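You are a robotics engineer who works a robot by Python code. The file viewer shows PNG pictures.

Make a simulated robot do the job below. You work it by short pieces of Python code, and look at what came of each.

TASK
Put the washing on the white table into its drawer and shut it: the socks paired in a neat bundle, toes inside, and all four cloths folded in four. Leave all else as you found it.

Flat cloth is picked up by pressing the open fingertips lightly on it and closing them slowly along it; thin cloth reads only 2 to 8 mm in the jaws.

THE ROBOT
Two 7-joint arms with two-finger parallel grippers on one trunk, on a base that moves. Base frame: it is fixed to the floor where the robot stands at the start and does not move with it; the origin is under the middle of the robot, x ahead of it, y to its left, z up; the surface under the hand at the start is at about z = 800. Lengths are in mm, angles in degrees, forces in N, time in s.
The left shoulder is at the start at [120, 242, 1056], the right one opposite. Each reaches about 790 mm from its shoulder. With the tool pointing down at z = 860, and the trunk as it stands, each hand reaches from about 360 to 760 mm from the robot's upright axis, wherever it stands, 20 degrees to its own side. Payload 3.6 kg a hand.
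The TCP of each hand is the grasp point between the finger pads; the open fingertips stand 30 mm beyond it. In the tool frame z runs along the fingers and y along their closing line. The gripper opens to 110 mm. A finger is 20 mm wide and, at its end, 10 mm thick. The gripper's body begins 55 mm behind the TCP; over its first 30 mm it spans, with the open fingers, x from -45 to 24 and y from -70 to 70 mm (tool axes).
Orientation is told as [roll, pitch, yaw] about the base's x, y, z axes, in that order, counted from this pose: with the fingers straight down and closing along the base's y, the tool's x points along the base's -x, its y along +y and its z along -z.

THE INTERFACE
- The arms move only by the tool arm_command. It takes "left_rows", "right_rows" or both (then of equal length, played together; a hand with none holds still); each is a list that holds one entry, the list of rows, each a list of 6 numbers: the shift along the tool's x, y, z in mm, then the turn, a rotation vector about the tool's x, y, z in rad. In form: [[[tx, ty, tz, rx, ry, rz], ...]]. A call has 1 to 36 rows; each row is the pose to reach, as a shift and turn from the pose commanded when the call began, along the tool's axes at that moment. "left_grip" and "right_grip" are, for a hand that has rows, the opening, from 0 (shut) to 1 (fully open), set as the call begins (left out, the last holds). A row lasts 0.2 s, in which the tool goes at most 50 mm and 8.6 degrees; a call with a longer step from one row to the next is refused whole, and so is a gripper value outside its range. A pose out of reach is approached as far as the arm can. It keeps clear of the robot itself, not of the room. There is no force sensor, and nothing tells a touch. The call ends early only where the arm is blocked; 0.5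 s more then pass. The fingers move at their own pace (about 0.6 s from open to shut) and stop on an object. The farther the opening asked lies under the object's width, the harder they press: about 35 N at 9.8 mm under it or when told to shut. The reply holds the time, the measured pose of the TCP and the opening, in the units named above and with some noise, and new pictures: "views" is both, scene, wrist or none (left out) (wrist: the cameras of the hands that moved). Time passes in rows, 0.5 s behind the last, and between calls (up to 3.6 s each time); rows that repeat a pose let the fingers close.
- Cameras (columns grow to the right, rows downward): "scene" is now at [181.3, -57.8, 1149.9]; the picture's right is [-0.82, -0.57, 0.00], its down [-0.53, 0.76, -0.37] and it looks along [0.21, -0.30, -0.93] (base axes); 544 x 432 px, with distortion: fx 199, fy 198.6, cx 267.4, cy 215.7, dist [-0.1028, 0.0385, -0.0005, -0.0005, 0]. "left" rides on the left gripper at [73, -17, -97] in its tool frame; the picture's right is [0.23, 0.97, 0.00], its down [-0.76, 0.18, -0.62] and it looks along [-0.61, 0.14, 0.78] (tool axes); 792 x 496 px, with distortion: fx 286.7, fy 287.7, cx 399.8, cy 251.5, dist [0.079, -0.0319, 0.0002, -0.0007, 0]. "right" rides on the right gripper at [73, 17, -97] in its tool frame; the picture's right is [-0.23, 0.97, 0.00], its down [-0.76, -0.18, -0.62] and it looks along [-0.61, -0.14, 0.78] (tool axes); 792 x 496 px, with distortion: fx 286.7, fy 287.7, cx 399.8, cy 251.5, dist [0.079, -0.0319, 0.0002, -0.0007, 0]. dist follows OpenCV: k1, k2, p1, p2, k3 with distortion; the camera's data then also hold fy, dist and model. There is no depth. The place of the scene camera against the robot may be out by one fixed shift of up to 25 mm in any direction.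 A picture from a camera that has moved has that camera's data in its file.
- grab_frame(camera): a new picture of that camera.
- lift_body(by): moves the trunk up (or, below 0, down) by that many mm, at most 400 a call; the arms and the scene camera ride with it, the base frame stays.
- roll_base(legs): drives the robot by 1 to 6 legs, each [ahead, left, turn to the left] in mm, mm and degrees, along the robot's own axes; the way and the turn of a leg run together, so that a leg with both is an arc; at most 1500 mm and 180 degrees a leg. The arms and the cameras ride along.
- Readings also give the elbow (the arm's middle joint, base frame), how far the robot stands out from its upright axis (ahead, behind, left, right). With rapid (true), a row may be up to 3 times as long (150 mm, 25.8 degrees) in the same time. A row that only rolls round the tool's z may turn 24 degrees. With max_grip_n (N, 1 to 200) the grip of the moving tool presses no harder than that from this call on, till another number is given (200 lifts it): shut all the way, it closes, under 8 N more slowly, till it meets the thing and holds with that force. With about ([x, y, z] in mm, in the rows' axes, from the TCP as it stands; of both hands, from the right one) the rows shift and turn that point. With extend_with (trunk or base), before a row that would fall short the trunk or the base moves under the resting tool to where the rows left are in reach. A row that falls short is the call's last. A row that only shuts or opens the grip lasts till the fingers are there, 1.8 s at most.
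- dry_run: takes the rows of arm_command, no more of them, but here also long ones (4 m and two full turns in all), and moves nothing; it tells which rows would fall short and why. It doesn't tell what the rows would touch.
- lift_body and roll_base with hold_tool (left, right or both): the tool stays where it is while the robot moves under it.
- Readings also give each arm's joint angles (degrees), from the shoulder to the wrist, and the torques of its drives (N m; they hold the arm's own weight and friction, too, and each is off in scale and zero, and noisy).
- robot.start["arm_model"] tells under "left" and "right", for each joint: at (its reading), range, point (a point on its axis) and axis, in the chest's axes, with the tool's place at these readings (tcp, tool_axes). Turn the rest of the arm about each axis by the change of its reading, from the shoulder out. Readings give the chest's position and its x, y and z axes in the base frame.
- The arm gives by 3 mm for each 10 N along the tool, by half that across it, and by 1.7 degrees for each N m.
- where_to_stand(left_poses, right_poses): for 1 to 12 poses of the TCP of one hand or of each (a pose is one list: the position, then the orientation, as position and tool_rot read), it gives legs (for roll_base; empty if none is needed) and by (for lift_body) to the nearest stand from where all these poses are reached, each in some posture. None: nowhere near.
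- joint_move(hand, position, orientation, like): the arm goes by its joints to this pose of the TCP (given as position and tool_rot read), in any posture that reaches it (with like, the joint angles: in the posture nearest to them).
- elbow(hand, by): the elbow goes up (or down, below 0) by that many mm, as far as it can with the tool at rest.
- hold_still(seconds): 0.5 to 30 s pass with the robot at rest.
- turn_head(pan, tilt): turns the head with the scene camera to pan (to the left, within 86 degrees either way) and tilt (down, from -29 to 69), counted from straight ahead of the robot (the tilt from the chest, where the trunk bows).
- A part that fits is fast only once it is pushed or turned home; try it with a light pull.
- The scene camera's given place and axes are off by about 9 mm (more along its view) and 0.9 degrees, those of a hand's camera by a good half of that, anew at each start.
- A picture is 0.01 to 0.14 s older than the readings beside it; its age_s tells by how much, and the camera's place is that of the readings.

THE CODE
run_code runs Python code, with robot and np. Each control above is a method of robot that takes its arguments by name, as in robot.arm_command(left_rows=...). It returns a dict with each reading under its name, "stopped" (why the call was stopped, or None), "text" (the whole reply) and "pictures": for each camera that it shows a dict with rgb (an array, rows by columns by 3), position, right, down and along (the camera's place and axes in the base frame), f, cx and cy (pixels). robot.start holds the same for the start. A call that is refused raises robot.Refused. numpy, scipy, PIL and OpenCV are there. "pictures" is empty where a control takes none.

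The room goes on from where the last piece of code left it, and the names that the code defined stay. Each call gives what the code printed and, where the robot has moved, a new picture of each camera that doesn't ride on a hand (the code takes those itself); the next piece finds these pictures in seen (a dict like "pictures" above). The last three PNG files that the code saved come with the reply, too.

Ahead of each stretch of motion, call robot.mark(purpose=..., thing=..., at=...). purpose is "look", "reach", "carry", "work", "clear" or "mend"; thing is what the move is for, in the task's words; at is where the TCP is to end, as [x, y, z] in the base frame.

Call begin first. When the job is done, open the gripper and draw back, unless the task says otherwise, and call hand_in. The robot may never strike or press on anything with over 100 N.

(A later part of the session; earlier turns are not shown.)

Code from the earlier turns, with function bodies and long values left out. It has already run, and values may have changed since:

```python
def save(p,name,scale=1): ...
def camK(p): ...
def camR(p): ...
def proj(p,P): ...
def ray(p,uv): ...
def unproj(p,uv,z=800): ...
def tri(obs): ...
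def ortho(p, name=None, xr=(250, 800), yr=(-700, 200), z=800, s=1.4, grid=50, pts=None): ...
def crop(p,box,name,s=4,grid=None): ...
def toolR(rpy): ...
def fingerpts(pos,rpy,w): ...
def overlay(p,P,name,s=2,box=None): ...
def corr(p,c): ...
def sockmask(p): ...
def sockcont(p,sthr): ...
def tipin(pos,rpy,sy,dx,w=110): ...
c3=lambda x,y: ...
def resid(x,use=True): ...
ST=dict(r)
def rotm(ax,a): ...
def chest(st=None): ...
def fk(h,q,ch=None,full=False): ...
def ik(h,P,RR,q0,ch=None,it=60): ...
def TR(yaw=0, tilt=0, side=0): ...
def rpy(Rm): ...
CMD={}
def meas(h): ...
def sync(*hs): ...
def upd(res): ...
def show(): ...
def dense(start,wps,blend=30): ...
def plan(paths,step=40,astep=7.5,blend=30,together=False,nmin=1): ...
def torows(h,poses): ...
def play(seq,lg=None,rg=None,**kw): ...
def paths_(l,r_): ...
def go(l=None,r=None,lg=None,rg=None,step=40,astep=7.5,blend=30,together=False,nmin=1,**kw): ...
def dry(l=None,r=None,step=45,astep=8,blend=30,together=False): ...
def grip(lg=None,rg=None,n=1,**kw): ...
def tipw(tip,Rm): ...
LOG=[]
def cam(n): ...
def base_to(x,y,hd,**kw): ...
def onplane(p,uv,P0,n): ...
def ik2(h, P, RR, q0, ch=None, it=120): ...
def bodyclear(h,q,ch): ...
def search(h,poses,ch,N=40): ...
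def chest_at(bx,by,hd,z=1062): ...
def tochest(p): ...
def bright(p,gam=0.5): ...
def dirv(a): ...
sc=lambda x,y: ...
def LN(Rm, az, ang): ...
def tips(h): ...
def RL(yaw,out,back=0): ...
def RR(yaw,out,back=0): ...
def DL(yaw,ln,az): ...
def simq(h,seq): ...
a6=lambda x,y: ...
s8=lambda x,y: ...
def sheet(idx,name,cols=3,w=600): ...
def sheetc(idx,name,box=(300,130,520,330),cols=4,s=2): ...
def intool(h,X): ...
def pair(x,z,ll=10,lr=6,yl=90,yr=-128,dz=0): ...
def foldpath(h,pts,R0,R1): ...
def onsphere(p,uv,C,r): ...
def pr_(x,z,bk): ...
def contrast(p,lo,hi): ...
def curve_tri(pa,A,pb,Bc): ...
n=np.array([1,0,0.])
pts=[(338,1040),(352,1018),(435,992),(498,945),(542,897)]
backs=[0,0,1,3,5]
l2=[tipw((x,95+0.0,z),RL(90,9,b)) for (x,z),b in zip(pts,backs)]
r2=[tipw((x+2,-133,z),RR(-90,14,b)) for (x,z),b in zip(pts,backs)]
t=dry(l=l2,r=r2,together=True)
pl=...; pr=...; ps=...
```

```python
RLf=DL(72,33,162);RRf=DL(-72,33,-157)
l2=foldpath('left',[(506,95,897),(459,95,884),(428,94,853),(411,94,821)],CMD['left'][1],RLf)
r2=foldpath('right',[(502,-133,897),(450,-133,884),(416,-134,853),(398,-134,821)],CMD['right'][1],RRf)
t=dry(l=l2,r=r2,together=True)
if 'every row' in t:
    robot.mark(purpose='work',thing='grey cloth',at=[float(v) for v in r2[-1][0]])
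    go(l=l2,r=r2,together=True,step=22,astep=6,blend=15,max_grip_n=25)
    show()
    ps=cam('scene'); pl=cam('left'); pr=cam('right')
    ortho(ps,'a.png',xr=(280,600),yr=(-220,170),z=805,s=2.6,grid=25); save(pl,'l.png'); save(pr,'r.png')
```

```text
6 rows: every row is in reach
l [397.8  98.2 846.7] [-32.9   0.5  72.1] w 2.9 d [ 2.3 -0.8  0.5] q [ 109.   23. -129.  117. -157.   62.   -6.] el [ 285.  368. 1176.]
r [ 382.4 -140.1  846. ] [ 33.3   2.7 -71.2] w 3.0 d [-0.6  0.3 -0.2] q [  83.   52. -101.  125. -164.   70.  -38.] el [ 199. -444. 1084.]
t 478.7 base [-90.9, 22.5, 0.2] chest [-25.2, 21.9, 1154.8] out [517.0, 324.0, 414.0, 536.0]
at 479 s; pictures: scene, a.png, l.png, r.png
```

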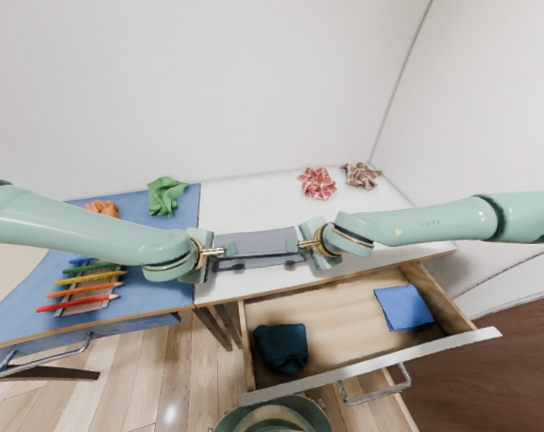

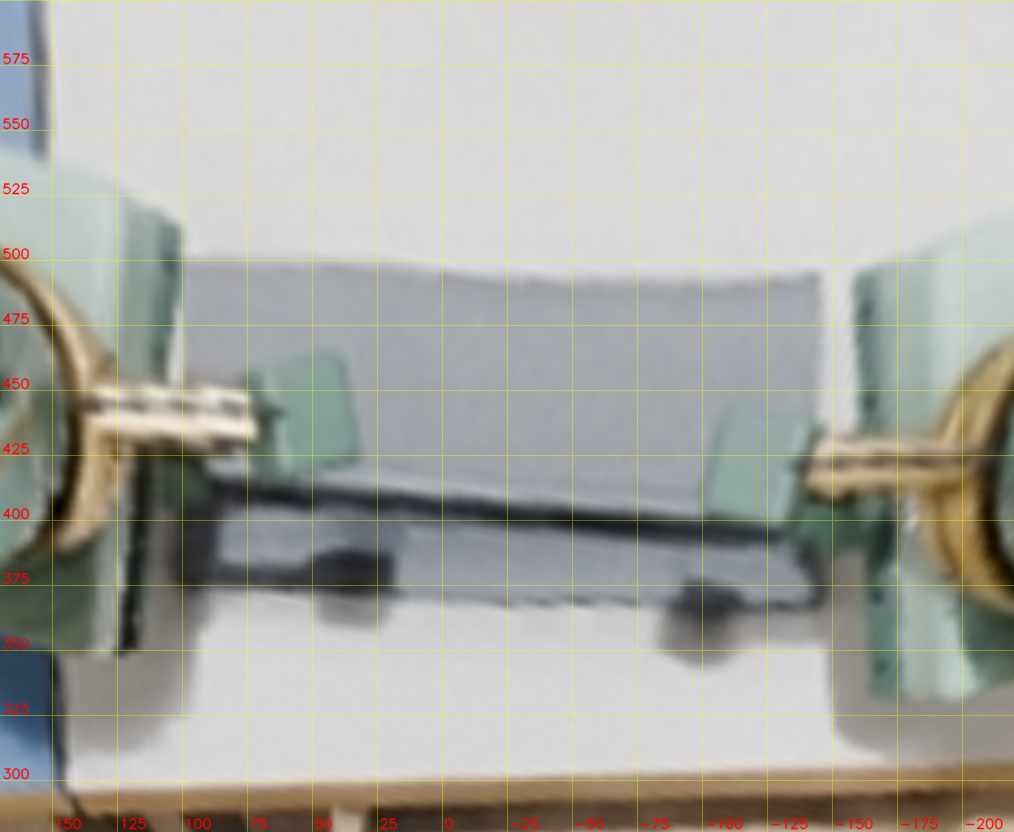

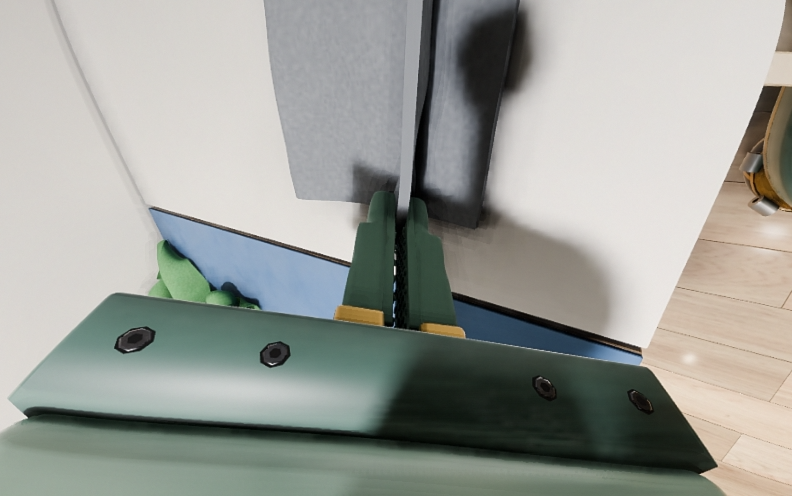

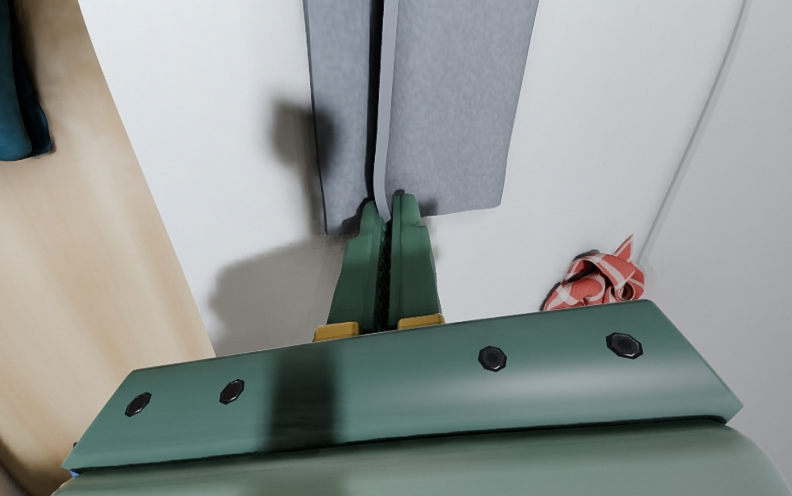

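```python
tl=np.array([410,94,820.]);tr=np.array([394,-134,820.])
go(l=[tipw(tl,RLf)],r=[tipw(tr,RRf)],max_grip_n=25)
robot.mark(purpose='clear',thing='grey cloth',at=[float(v) for v in tipw(tr+[-10,-45,40],RRf)[0]])
grip(lg=28,rg=28,max_grip_n=100)
l2=[tipw(tl+[-7,14,4],RLf),tipw(tl+[-14,32,12],RLf),tipw((385,175,880),DL(78,22,140)),tipw((380,205,917),DL(85,10,85))]
r2=[tipw(tr+[-7,-14,4],RRf),tipw(tr+[-14,-32,12],RRf),tipw((420,-175,870),DL(-50,20,-150)),tipw((490,-110,880),DL(-20,6,-150))]
t=dry(l=l2,r=r2,together=True)
if 'every row' in t:
    go(l=l2,r=r2,together=True,step=[14,20,40,40],blend=8,rg=60)
    show()
    ps=cam('scene'); pl=cam('left'); pr=cam('right')
    ortho(ps,'a.png',xr=(280,600),yr=(-220,170),z=805,s=2.6,grid=25); save(pl,'l.png'); save(pr,'r.png')
```

```text
9 rows: every row is in reach
l [382.6 211.4 947.7] [ 0.2 10.1 85.1] w 28.2 d [2.1 1.2 1.2] q [ 124.   43. -124.  110.  -91.   71.  -59.] el [ 222.  462. 1235.]
r [ 488.2 -111.   909.5] [  4.3  -4.  -20.4] w 60.1 d [ 0.9  0.6 -0.3] q [ 110.   25. -114.   83. -103.   78. -126.] el [ 288. -329. 1186.]
t 482.6 base [-90.9, 22.5, 0.2] chest [-26.1, 22.5, 1153.3] out [620.0, 324.0, 513.0, 427.0]
at 483 s; pictures: scene, a.png, l.png, r.png
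```

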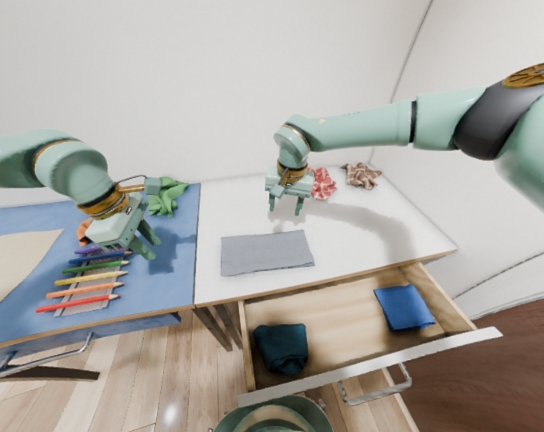

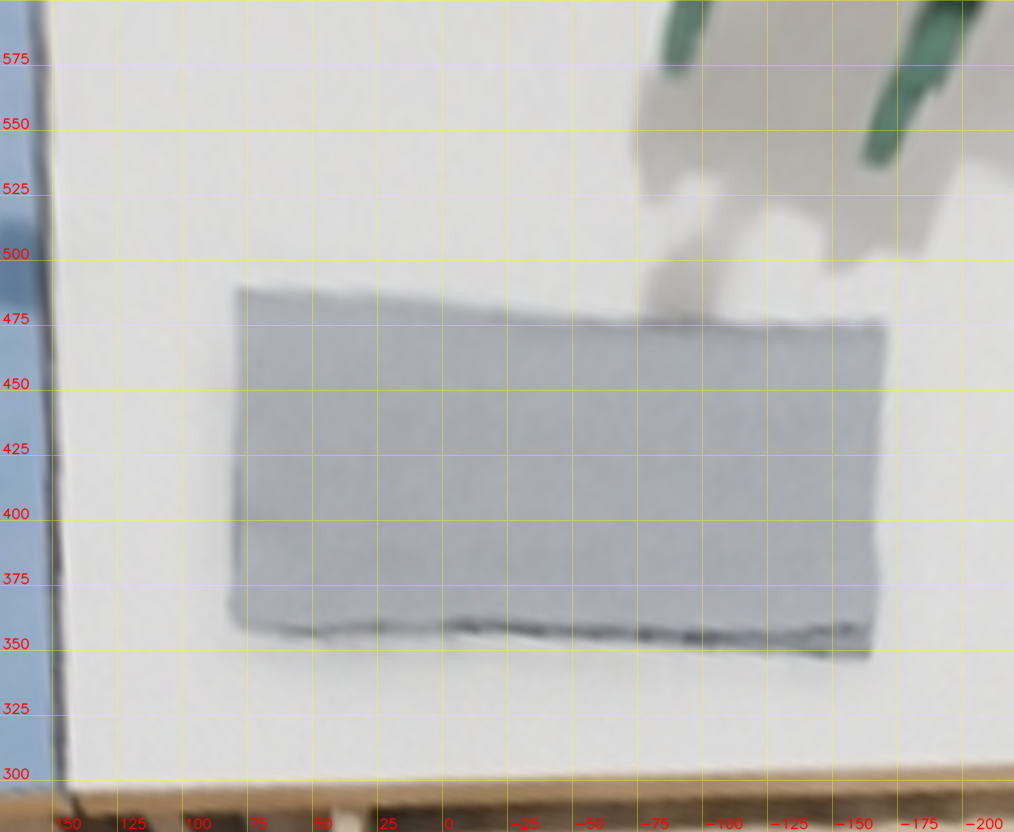

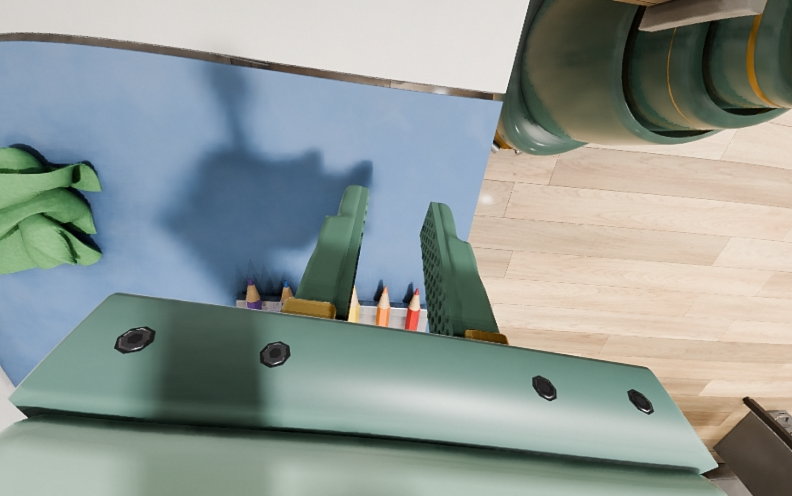

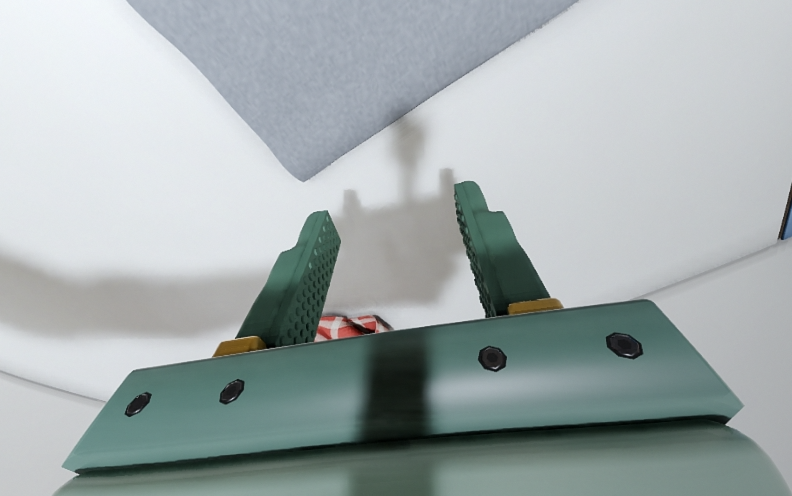

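```python
crop(contrast(ps,80,230),(212,222,322,284),'a.png',s=11,grid=10)
ortho(pr,'b.png',xr=(380,560),yr=(-220,60),z=806,s=3,grid=25)
```

```text
at 483 s; pictures: a.png, b.png
```

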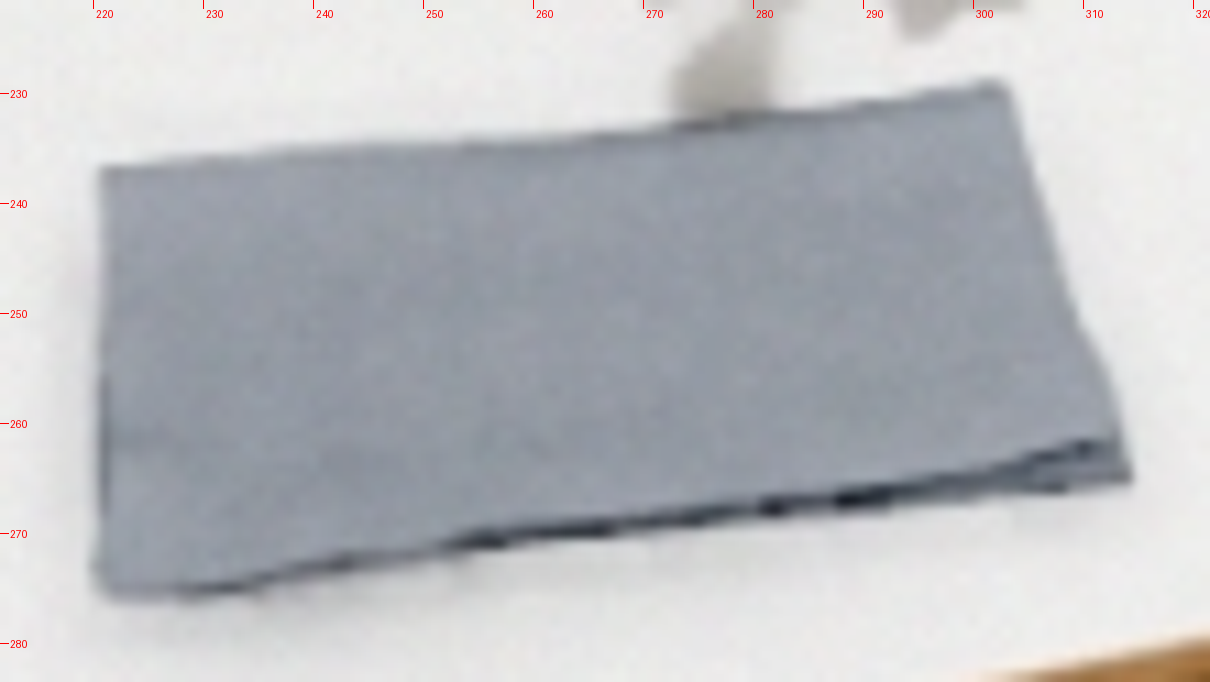

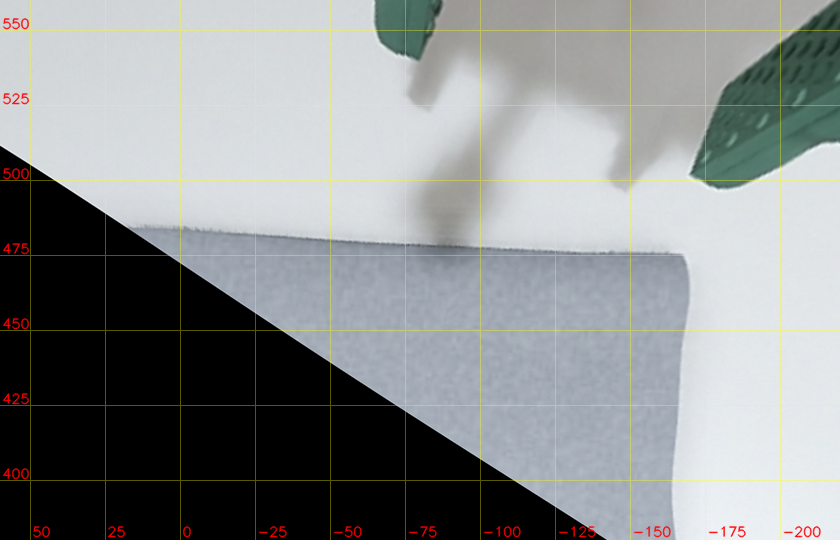

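```python
def uv_(th): return dirv(th+90),dirv(th)
def pushpose(M,th,uo=-52,vo=72,z=802.5):
    u,v=uv_(th);p=np.array([M[0],M[1],0.])+uo*u+vo*v;p[2]=z
    return tipw(p,TR(th))
def pushpath(M0,th0,M1,th1,ss,**k):
    M0=np.array(M0,float);M1=np.array(M1,float);d=M1-M0;a=np.radians(th1-th0)
    # rotation about a fixed centre
    Rz=lambda t:np.array([[np.cos(t),-np.sin(t)],[np.sin(t),np.cos(t)]])
    c=np.linalg.solve(np.eye(2)-Rz(a),M1-Rz(a)@M0)
    return [pushpose(c+Rz(a*s)@(M0-c),th0+(th1-th0)*s,**k) for s in ss]
M0=(419,-44);th0=-3;M1=(366,-33);th1=-40
start=[pushpose(M0,th0,vo=84,z=830),pushpose(M0,th0,vo=82)]
pp=pushpath(M0,th0,M1,th1,[0,0.15,0.3,0.45,0.6,0.8,1.0])
print([p[0] for p in pp])
t=dry(r=start+pp)
if 'every row' in t:
    robot.mark(purpose='work',thing='grey cloth',at=[float(v) for v in pp[-1][0]])
    go(r=start+pp[:4],rg=96,step=[35,20,14,14,14,14],blend=6,max_grip_n=100)
    show()
    ps=cam('scene'); pr=cam('right')
    ortho(ps,'a.png',xr=(220,540),yr=(-220,170),z=805,s=2.6,grid=25); save(pr,'r.png')
```

```text
[array([488.2, -99.7, 832.5]), array([ 474.2, -106.7,  832.5]), array([ 459.7, -112.3,  832.5]), array([ 444.6, -116.5,  832.5]), array([ 429.3, -119.2,  832.5]), array([ 408.5, -120.5,  832.5]), array([ 387.7, -119.1,  832.5])]
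9 rows: every row is in reach
l [381.4 211.9 947.6] [ 0.2 10.1 85.1] w 28.2 d [0.9 1.7 1.1] q [ 124.   43. -124.  110.  -92.   71.  -59.] el [ 221.  461. 1231.]
r [ 444.8 -119.6  832.4] [  0.   -0.3 -19.7] w 96.1 d [ 0.2 -3.1 -0.1] q [ 103.   25. -118.   87. -107.   74. -121.] el [ 290. -327. 1150.]
t 484.8 base [-90.9, 22.5, 0.2] chest [-25.8, 22.6, 1153.3] out [592.0, 324.0, 513.0, 428.0]
at 485 s; pictures: scene, a.png, r.png
```

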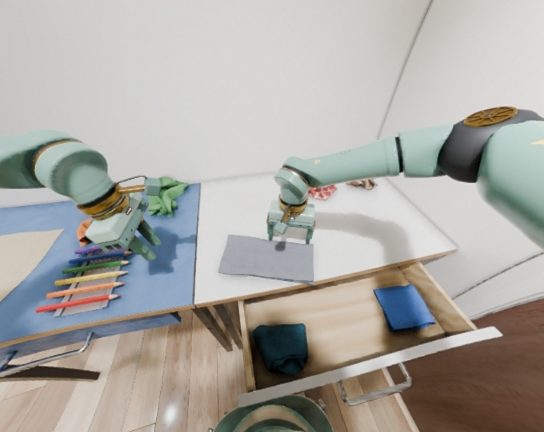

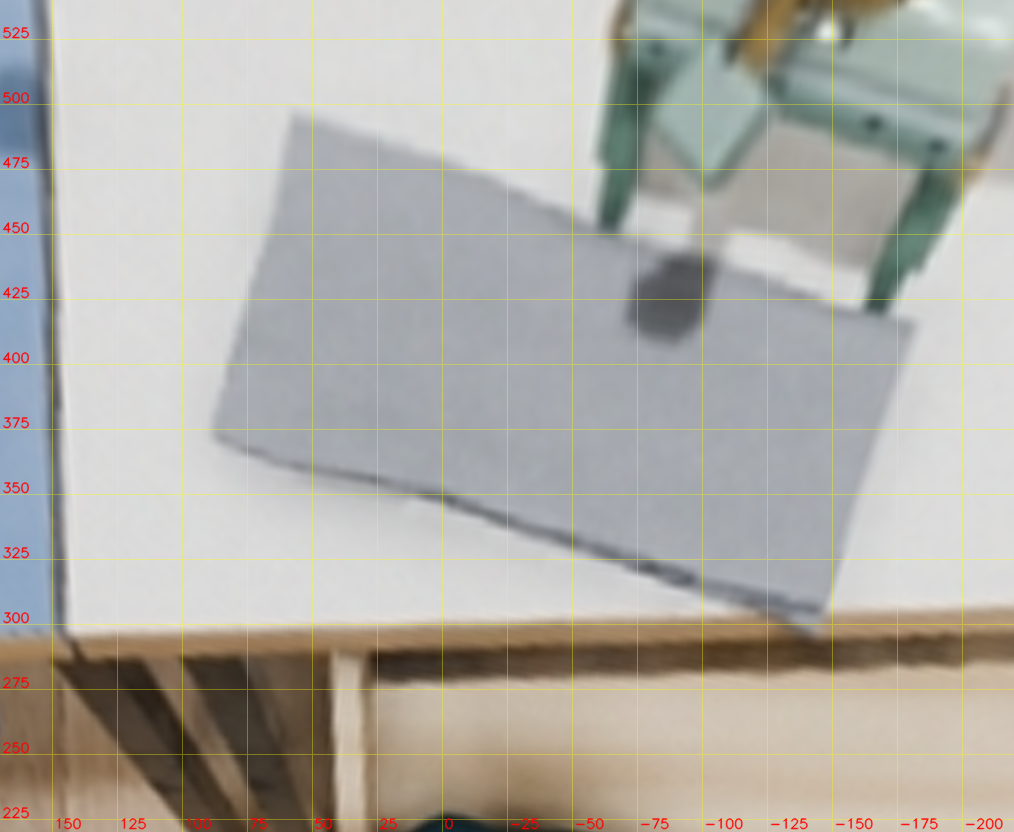

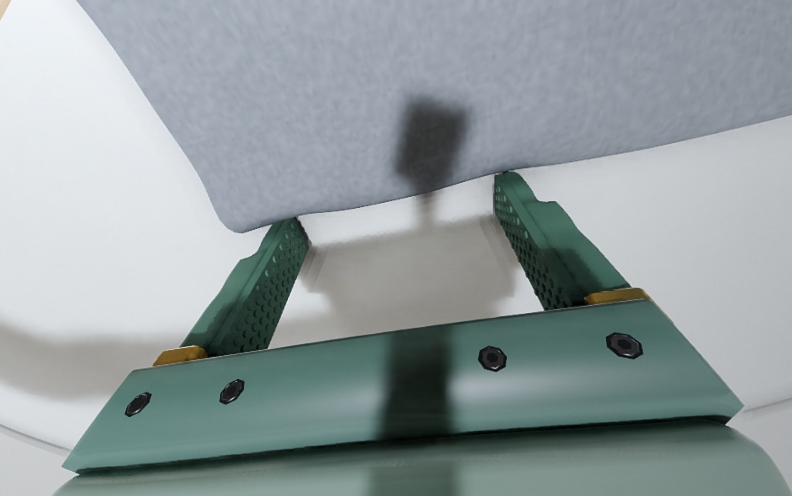

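```python
u,v=uv_(th1)
Em=np.array([M1[0],M1[1],0])-122*u
Rc=DL(-40,50,-130)
pre=Em-35*u+np.array([0,0,815])
back=pushpose(M1,th1,vo=84,z=812)
path=pp[4:]+[back,tipw((365,-165,862),DL(-40,14,-130)),tipw(Em-55*u+np.array([10,0,850]),DL(-40,38,-130)),tipw(pre,Rc)]
t=dry(r=path+[tipw(Em+30*u+np.array([0,0,797]),Rc)])
print(Em,pre)
if 'every row' in t:
    go(r=pp[4:],step=16,blend=6)
    ps0=cam('scene'); pr0=cam('right')
    robot.mark(purpose='reach',thing='grey cloth',at=[float(x) for x in tipw(Em+30*u+np.array([0,0,797]),Rc)[0]])
    go(r=path[3:],step=[20,40,40,30],blend=12,rg=56,max_grip_n=100)
    show()
    ps=cam('scene'); pr=cam('right')
    ortho(ps0,'a.png',xr=(200,540),yr=(-240,170),z=805,s=2.4,grid=25); save(pr,'r.png')
```

```text
12 rows: right hand would fall short: row 9 (row 9: joint 4 at its end (1 is at the shoulder); short by 24.0 mm and 8.0 degrees; another posture of the arm reaches the last pose; with extend_with the robot looks for a place from which the rows are in reach)
[ 287.6 -126.5    0. ] [ 265.1 -153.3  815. ]
at 485 s; pictures: scene
```

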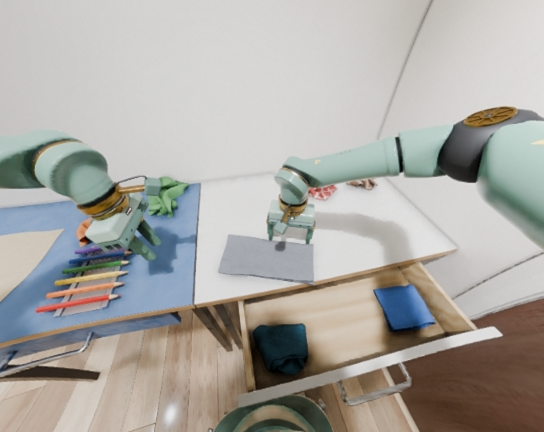

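```python
sh=np.array([-8,-221,1150.])
def wd(p): 
    P,Rm=p;return round(float(np.linalg.norm(P-190*Rm[:,2]-sh)))
for name,path in {
 'a':[back,tipw((360,-168,842),DL(-40,14,-130)),tipw(Em-42*u+np.array([18,-8,828]),DL(-40,36,-125)),tipw(Em-25*u+np.array([0,0,810]),Rc)],
 'b':[back,tipw((360,-168,842),DL(-40,14,-130)),tipw(Em-42*u+np.array([18,-8,828]),DL(-35,36,-120)),tipw(Em-25*u+np.array([0,0,810]),DL(-35,50,-125))],
}.items():
    print(name,[wd(p) for p in path],wd(tipw(Em+30*u+np.array([0,0,797]),Rc)))
    t=dry(r=pp[4:]+path+[tipw(Em+30*u+np.array([0,0,797]),path[-1][1])])
print([ (j['range']) for j in robot.start['arm_model']['right']['joints']] if 'joints' in robot.start['arm_model']['right'] else robot.start['arm_model']['right'].keys())
```

```text
a [432, 347, 262, 268] 296
12 rows: every row is in reach
b [432, 347, 271, 277] 296
12 rows: every row is in reach
dict_keys(['at', 'range', 'point', 'axis', 'slides', 'tcp', 'tool_axes'])
at 485 s; pictures: scene
```

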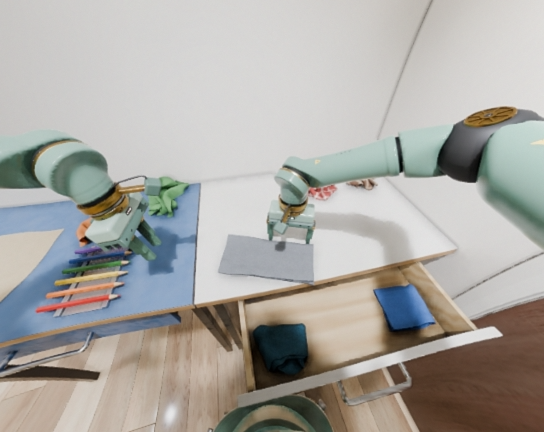

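```python
path=[back,tipw((360,-178,850),DL(-40,12,-130)),tipw(Em-42*u+np.array([24,-14,828]),DL(-40,35,-125)),tipw(Em-26*u+np.array([0,0,808]),Rc)]
t=dry(r=pp[4:]+path)
if 'every row' in t:
    go(r=pp[4:],step=16,blend=6)
    ps0=cam('scene'); pr0=cam('right')
    robot.mark(purpose='reach',thing='grey cloth',at=[float(x) for x in tipw(Em+30*u+np.array([0,0,797]),Rc)[0]])
    go(r=path,step=[20,40,40,30],blend=12,rg=56,max_grip_n=100)
    show()
    ps=cam('scene'); pr=cam('right')
    ortho(ps0,'a.png',xr=(200,540),yr=(-240,170),z=805,s=2.4,grid=25); save(pr,'r.png')
```

```text
11 rows: every row is in reach
l [381.  211.7 947.7] [ 0.2 10.1 85.1] w 28.2 d [0.5 1.5 1.2] q [ 124.   43. -124.  110.  -92.   71.  -59.] el [ 221.  461. 1231.]
r [ 256.6 -165.5  825.9] [ 50.   -0.2 -40.2] w 55.5 d [ 0.5 -1.5 -1.4] q [   4.   70.  -39.  138. -163.   34.  -78.] el [   8. -507. 1028.]
t 489.4 base [-90.9, 22.5, 0.2] chest [-26.5, 22.4, 1153.5] out [534.0, 324.0, 513.0, 602.0]
at 489 s; pictures: scene, a.png, r.png
```

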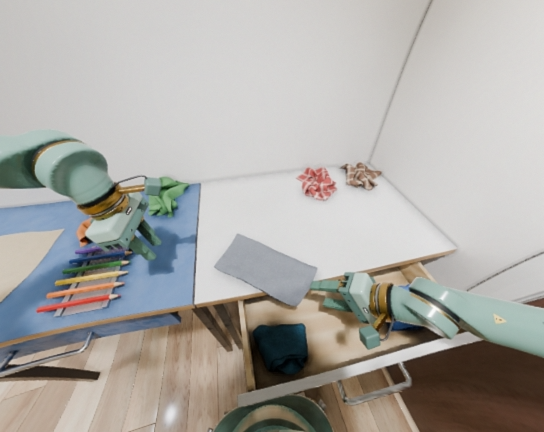

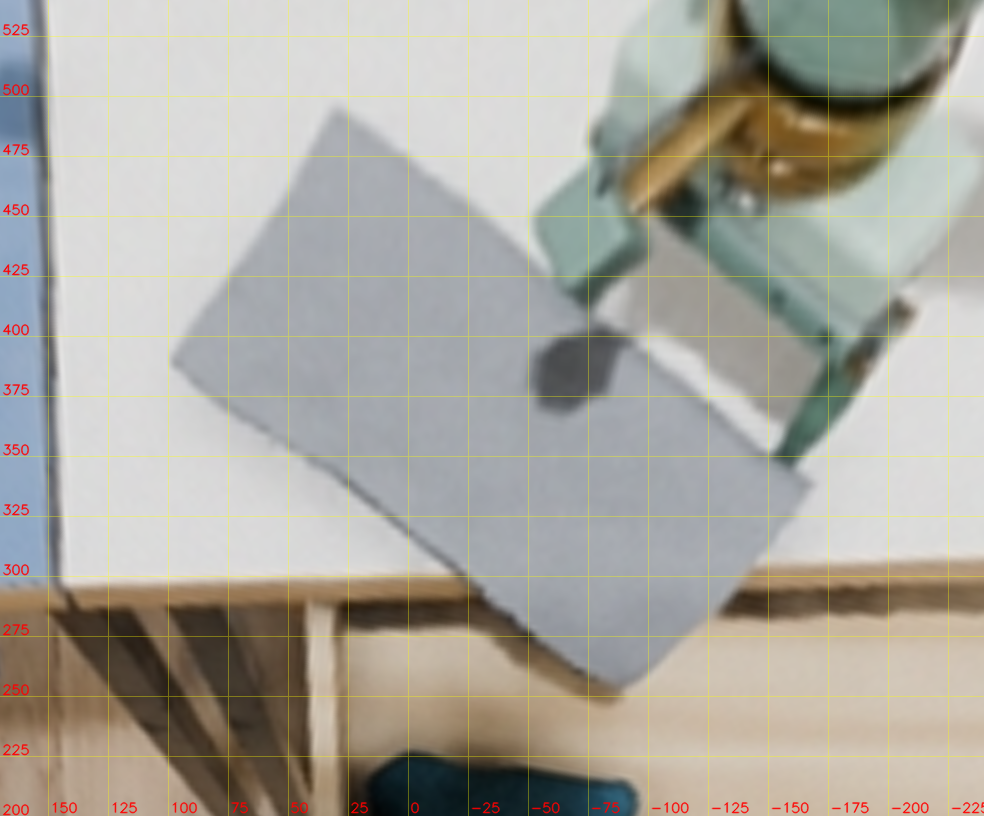

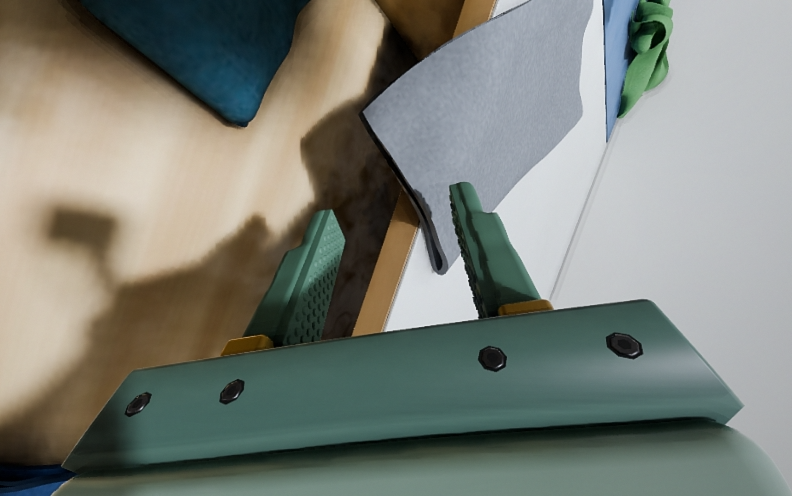

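```python
crop(bright(pr,0.7),(330,80,500,300),'a.png',s=4.5,grid=10)
crop(contrast(ps,40,240),(255,250,345,320),'b.png',s=11,grid=10)
```

```text
at 489 s; pictures: a.png, b.png
```

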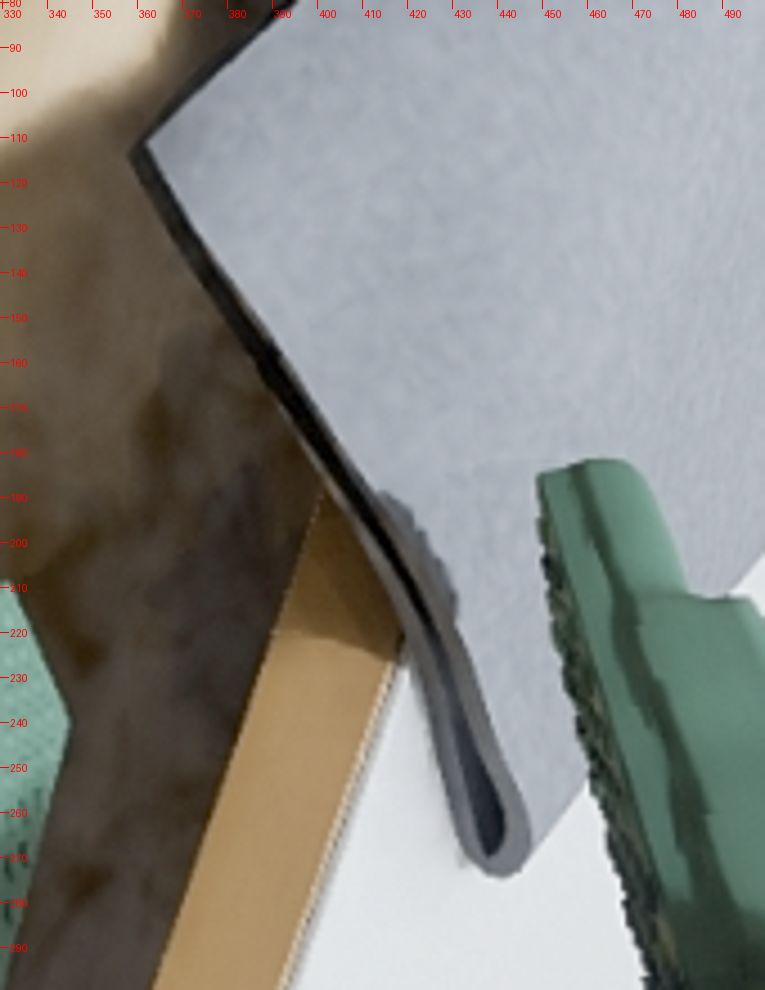

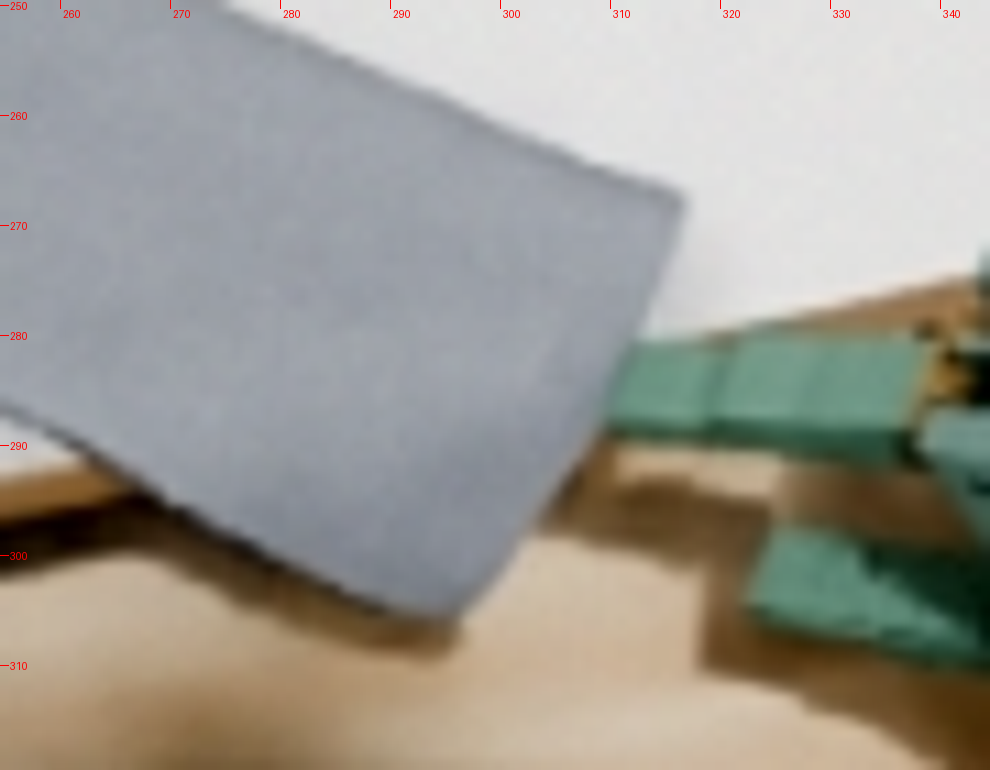

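```python
Ctop,e=tri([(ps,(295.5,306)),(pr,(362,111))]);print('C',Ctop,e)
E,e=tri([(ps,(316.7,267.3)),(pr,(444,271))]);print('E',E,e)
print('E on plane',unproj(pr,np.array([[441,274.]]),803),'table edge',unproj(pr,np.array([[417,226.],[393,295],[384,330]]),799.5))
pts_=[]
for X,e,b in curve_tri(pr,[(374,131),(387,151),(400,173),(413,191),(428,215),(437,238)],ps,[(295.5,306),(302,298.5),(309,288.5),(312,281),(316.7,267.3)]): print(X,round(e,1)); pts_.append(X)
P=np.array(ST['right_position']);print('tips',P+30*Rc[:,2], Rc)
# fingertip check of the two cameras
print(tri([(ps,(311,284)),(pr,(458,183))]))
```

```text
C [266.8 -95.3 764.7] [0.7604143775196203, 0.7604143775196084]
E [ 336.7 -165.2  810.8] [0.7994706345232272, 0.7994706345232678]
E on plane [[ 348.  -167.4  803. ]] table edge [[ 305.8 -144.3  799.5]
 [ 306.4 -188.2  799.5]
 [ 309.8 -210.4  799.5]]
[ 271.2 -104.9  775.4] 0.0
[ 275.7 -113.4  785.4] 0.1
[ 282.  -122.   793.9] 0.1
[ 286.8 -129.2  802.9] 0.1
[ 297.1 -137.9  810.2] 0.1
[ 310.2 -147.4  812.8] 0.1
tips [ 271.4 -147.9  806.6] [[-0.8  0.4  0.5]
 [ 0.6  0.5  0.6]
 [-0.   0.8 -0.6]]
(array([ 282.5, -126.7,  833.4]), [4.289887875402329, 4.289887875402241])
at 489 s; pictures: none, as the robot has not moved
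```

```python
print(robot.start['arm_model']['right']['range'])
mid=np.array([285.5,-128,0])
for ln in (55,62,70):
  for yaw in (-40,):
    Rk=DL(yaw,ln,yaw-90)
    pth=[tipw(mid-12*u+[0,0,797],Rk),tipw(mid+21*u+[0,0,799],Rk)]
    t=dry(r=pth)
    seq=plan(paths_(None,pth),40,7.5,10)['right']
    o=simq('right',seq);print(ln,np.round(o[-1][0]),np.round(o[-1][2]))
```

```text
[[-66.0, 170.0], [-23.0, 147.0], [-147.0, 147.0], [2.0, 144.0], [-164.0, 164.0], [-164.0, 164.0], [-172.0, 172.0]]
2 rows: every row is in reach
55 [  -1.   52.  -29.  133. -153.   41. -102.] [ -19. -456.  946.]
3 rows: every row is in reach
62 [  -8.   49.  -23.  130. -142.   31. -113.] [ -46. -446.  937.]
4 rows: every row is in reach
70 [  -7.   53.  -30.  125. -129.   12. -116.] [ -38. -460.  952.]
at 489 s; pictures: scene
```

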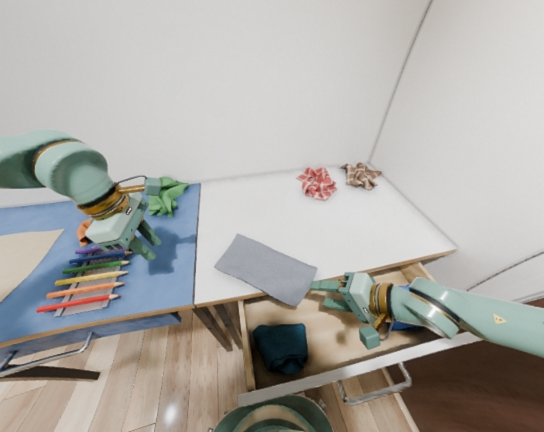

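```python
Rk=DL(-40,64,-130)
pth=[tipw(mid-14*u+[0,0,797],Rk),tipw(mid+21*u+[0,0,798],Rk)]
go(r=pth,step=20,astep=6,blend=8,rg=52,max_grip_n=100)
show()
ps=cam('scene'); pr=cam('right')
crop(bright(pr,0.7),(280,60,540,330),'a.png',s=3.5,grid=20)
crop(contrast(ps,40,240),(255,250,345,320),'b.png',s=10,grid=10)
```

```text
l [380.8 211.6 949.1] [ 0.1 10.1 85. ] w 28.2 d [0.3 1.4 2.6] q [ 124.   43. -124.  110.  -92.   71.  -59.] el [ 221.  461. 1231.]
r [ 281.9 -131.8  810.5] [ 64.1  -0.2 -40.1] w 52.6 d [ 0.2  0.8 -0.7] q [  -1.   56.  -35.  128. -154.   19.  -91.] el [ -16. -472.  964.]
t 490.9 base [-90.9, 22.5, 0.2] chest [-26.3, 22.4, 1153.3] out [534.0, 324.0, 513.0, 570.0]
at 491 s; pictures: scene, a.png, b.png
```

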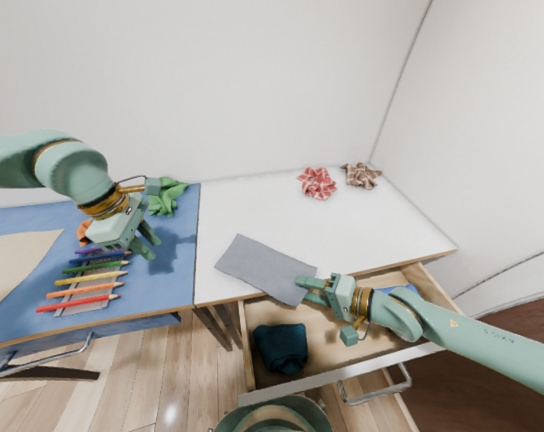

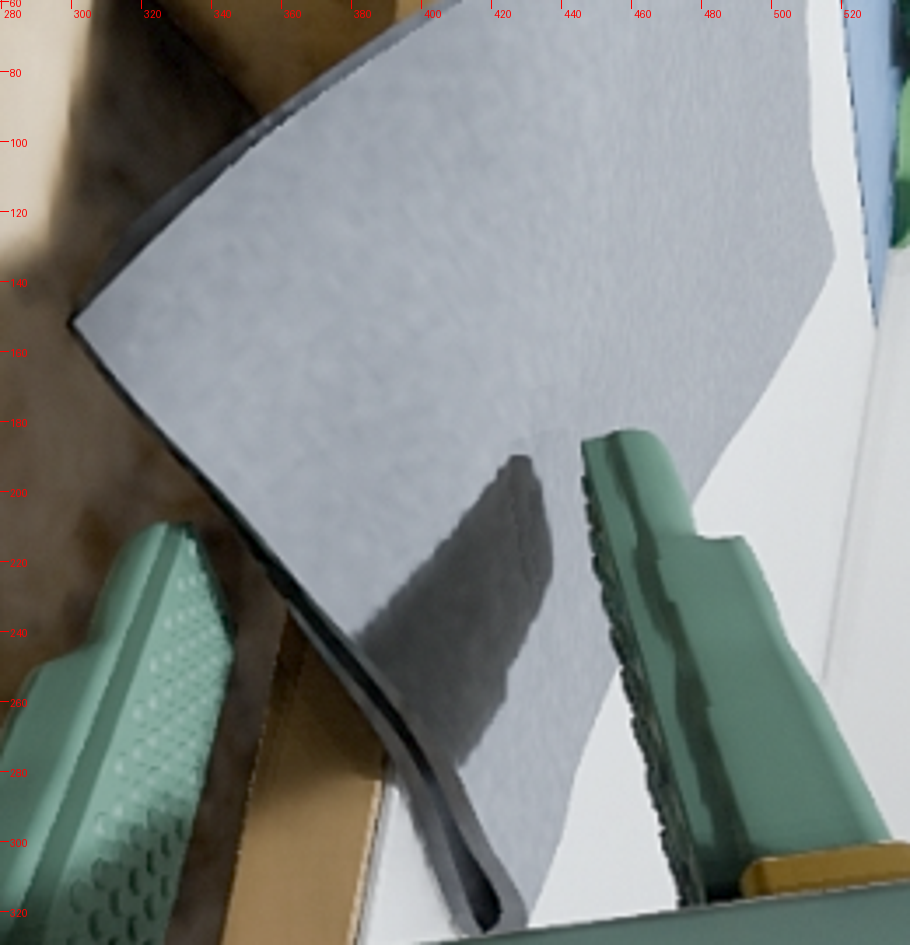

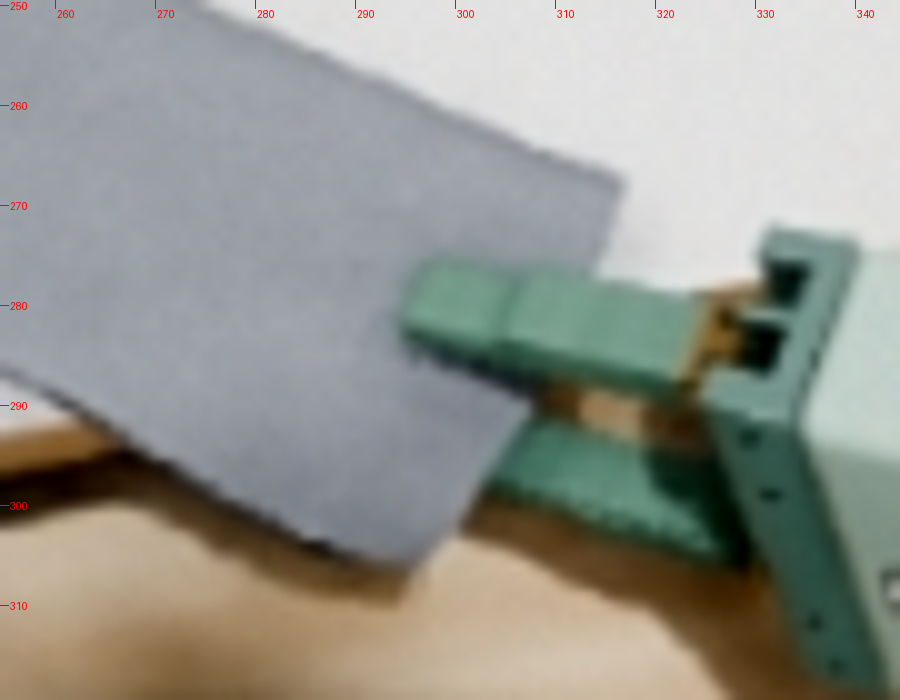

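```python
prA=[p for p in LOG if p['name']=='right'][-2]
print('C',tri([(prA,(362,111)),(pr,(301,151))]),tri([(ps,(295.5,306)),(pr,(301,151))]))
for X,e,b in curve_tri(pr,[(320,173),(340,198),(362,223),(382,247),(400,270),(415,297)],ps,[(295.5,306),(302,298.5),(309,288.5),(312,281),(316.7,267.3)]): print(X,round(e,1),intool('right',X))
# table edge as the line common to two planes
def plane_(p,a,b):
    n=np.cross(ray(p,a)[0],ray(p,b)[0]);n/=np.linalg.norm(n);return n,n@np.array(p['position'])
print(unproj(pr,np.array([[389,284.],[381,328]]),799.5))
n1,d1=plane_(pr,(389,284),(381,328));n2,d2=plane_(ps,(250,293.5),(400,263))
print(proj(ps,np.array([[310,-100,799.5],[310,0,799.5],[313,-300,799.5]])))
```

```text
C (array([272.2, -91.2, 760.5]), [2.2404245386699917, 2.240424538669989]) (array([264.2, -93.7, 771.5]), [0.3984180849532876, 0.3984180849533398])
[ 268.2 -101.9  780.9] 0.0 [ 29.7 -20.4  25.6]
[ 272.9 -110.7  790. ] 0.0 [ 20.4 -13.8  18.3]
[ 278.7 -119.1  799.2] 0.1 [10.6 -6.8 11.9]
[ 284.7 -127.3  807.4] 0.1 [ 0.7 -0.5  6. ]
[ 293.7 -135.1  813.1] 0.0 [-11.2   4.6   3.4]
[ 308.  -145.7  816.1] 0.1 [-28.9   7.8   3.1]
[[ 311.  -142.2  799.5]
 [ 311.4 -164.3  799.5]]
[[294.3 283.3]
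 [254.5 290. ]
 [366.4 268.6]]
at 491 s; pictures: none, as the robot has not moved
```

```python
go(r=[tipw(mid+21.5*u+[0,0,803],Rk)],rg=34,max_grip_n=25)
grip(rg=0,max_grip_n=25)
show()
ps=cam('scene'); pr=cam('right')
crop(bright(pr,0.7),(280,60,540,330),'a.png',s=3.5,grid=20)
ortho(ps,'b.png',xr=(200,540),yr=(-240,170),z=805,s=2.4,grid=25)
```

```text
l [380.5 211.8 949. ] [ 0.1 10.1 85.1] w 28.2 d [0.  1.6 2.5] q [ 124.   43. -124.  110.  -92.   71.  -59.] el [ 221.  461. 1231.]
r [ 282.7 -132.2  818.3] [ 64.2  -0.3 -40.1] w 6.0 d [ 0.7 -0.   2.1] q [  -2.   57.  -34.  129. -154.   20.  -91.] el [ -17. -471.  968.]
t 493.2 base [-90.9, 22.5, 0.2] chest [-26.7, 22.0, 1155.2] out [534.0, 324.0, 513.0, 572.0]
at 493 s; pictures: scene, a.png, b.png
```

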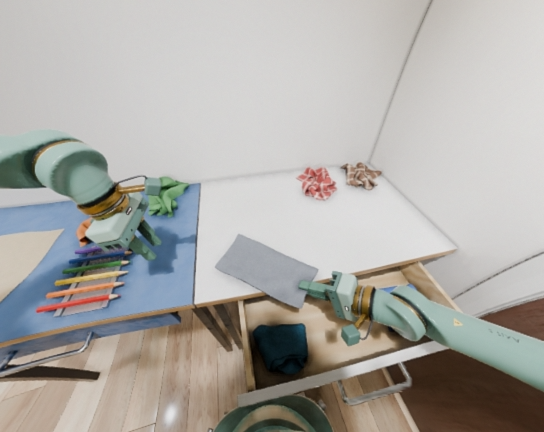

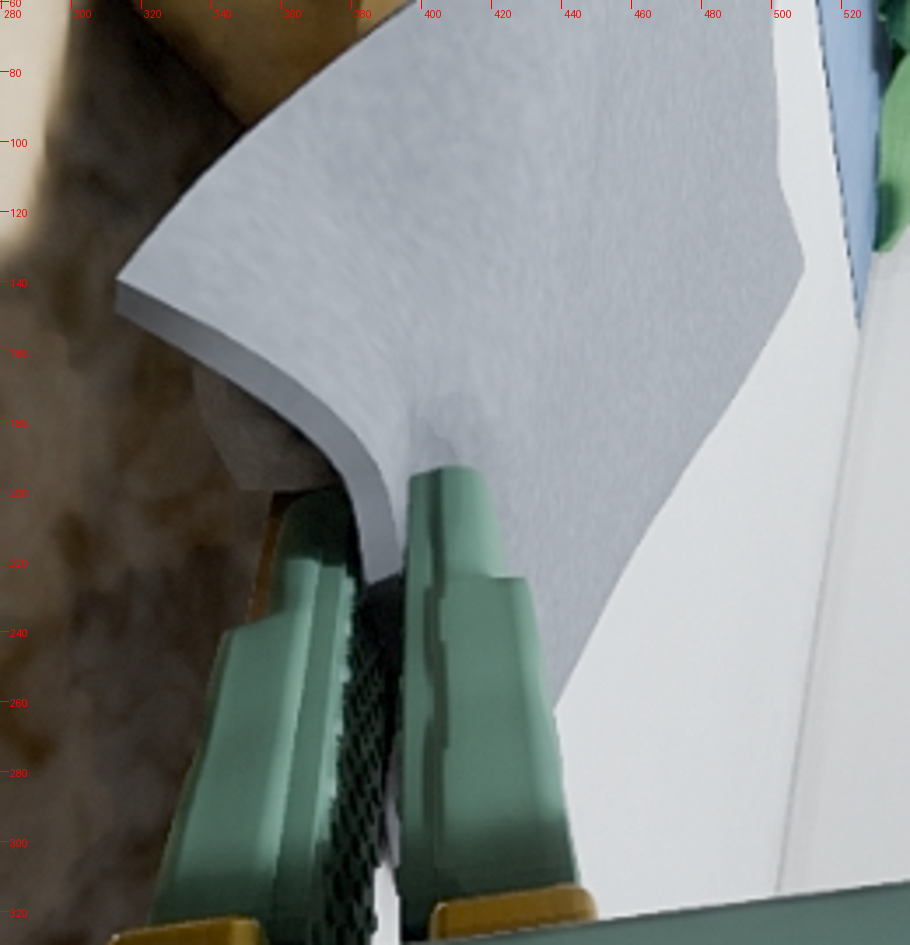

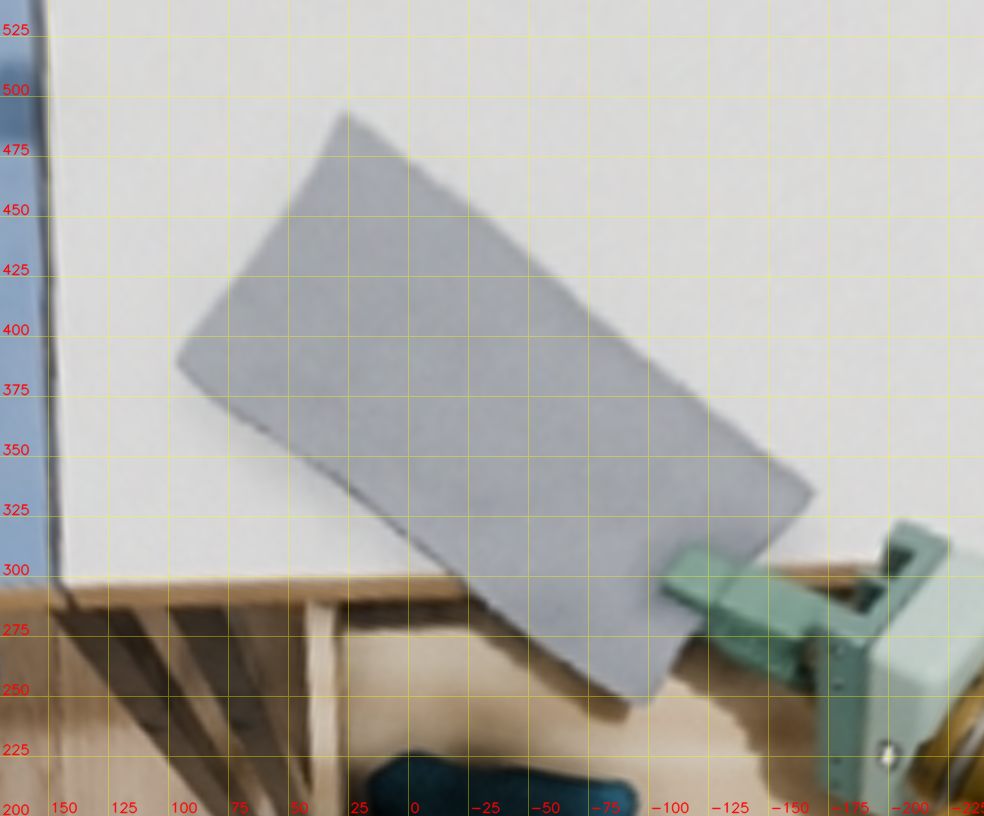

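```python
crop(contrast(bright(pr,0.45),30,220),(300,120,440,300),'a.png',s=6,grid=10)
pl=cam('left')
crop(contrast(ps,20,240),(265,265,335,315),'b.png',s=14,grid=10)
```

```text
at 493 s; pictures: a.png, b.png
```

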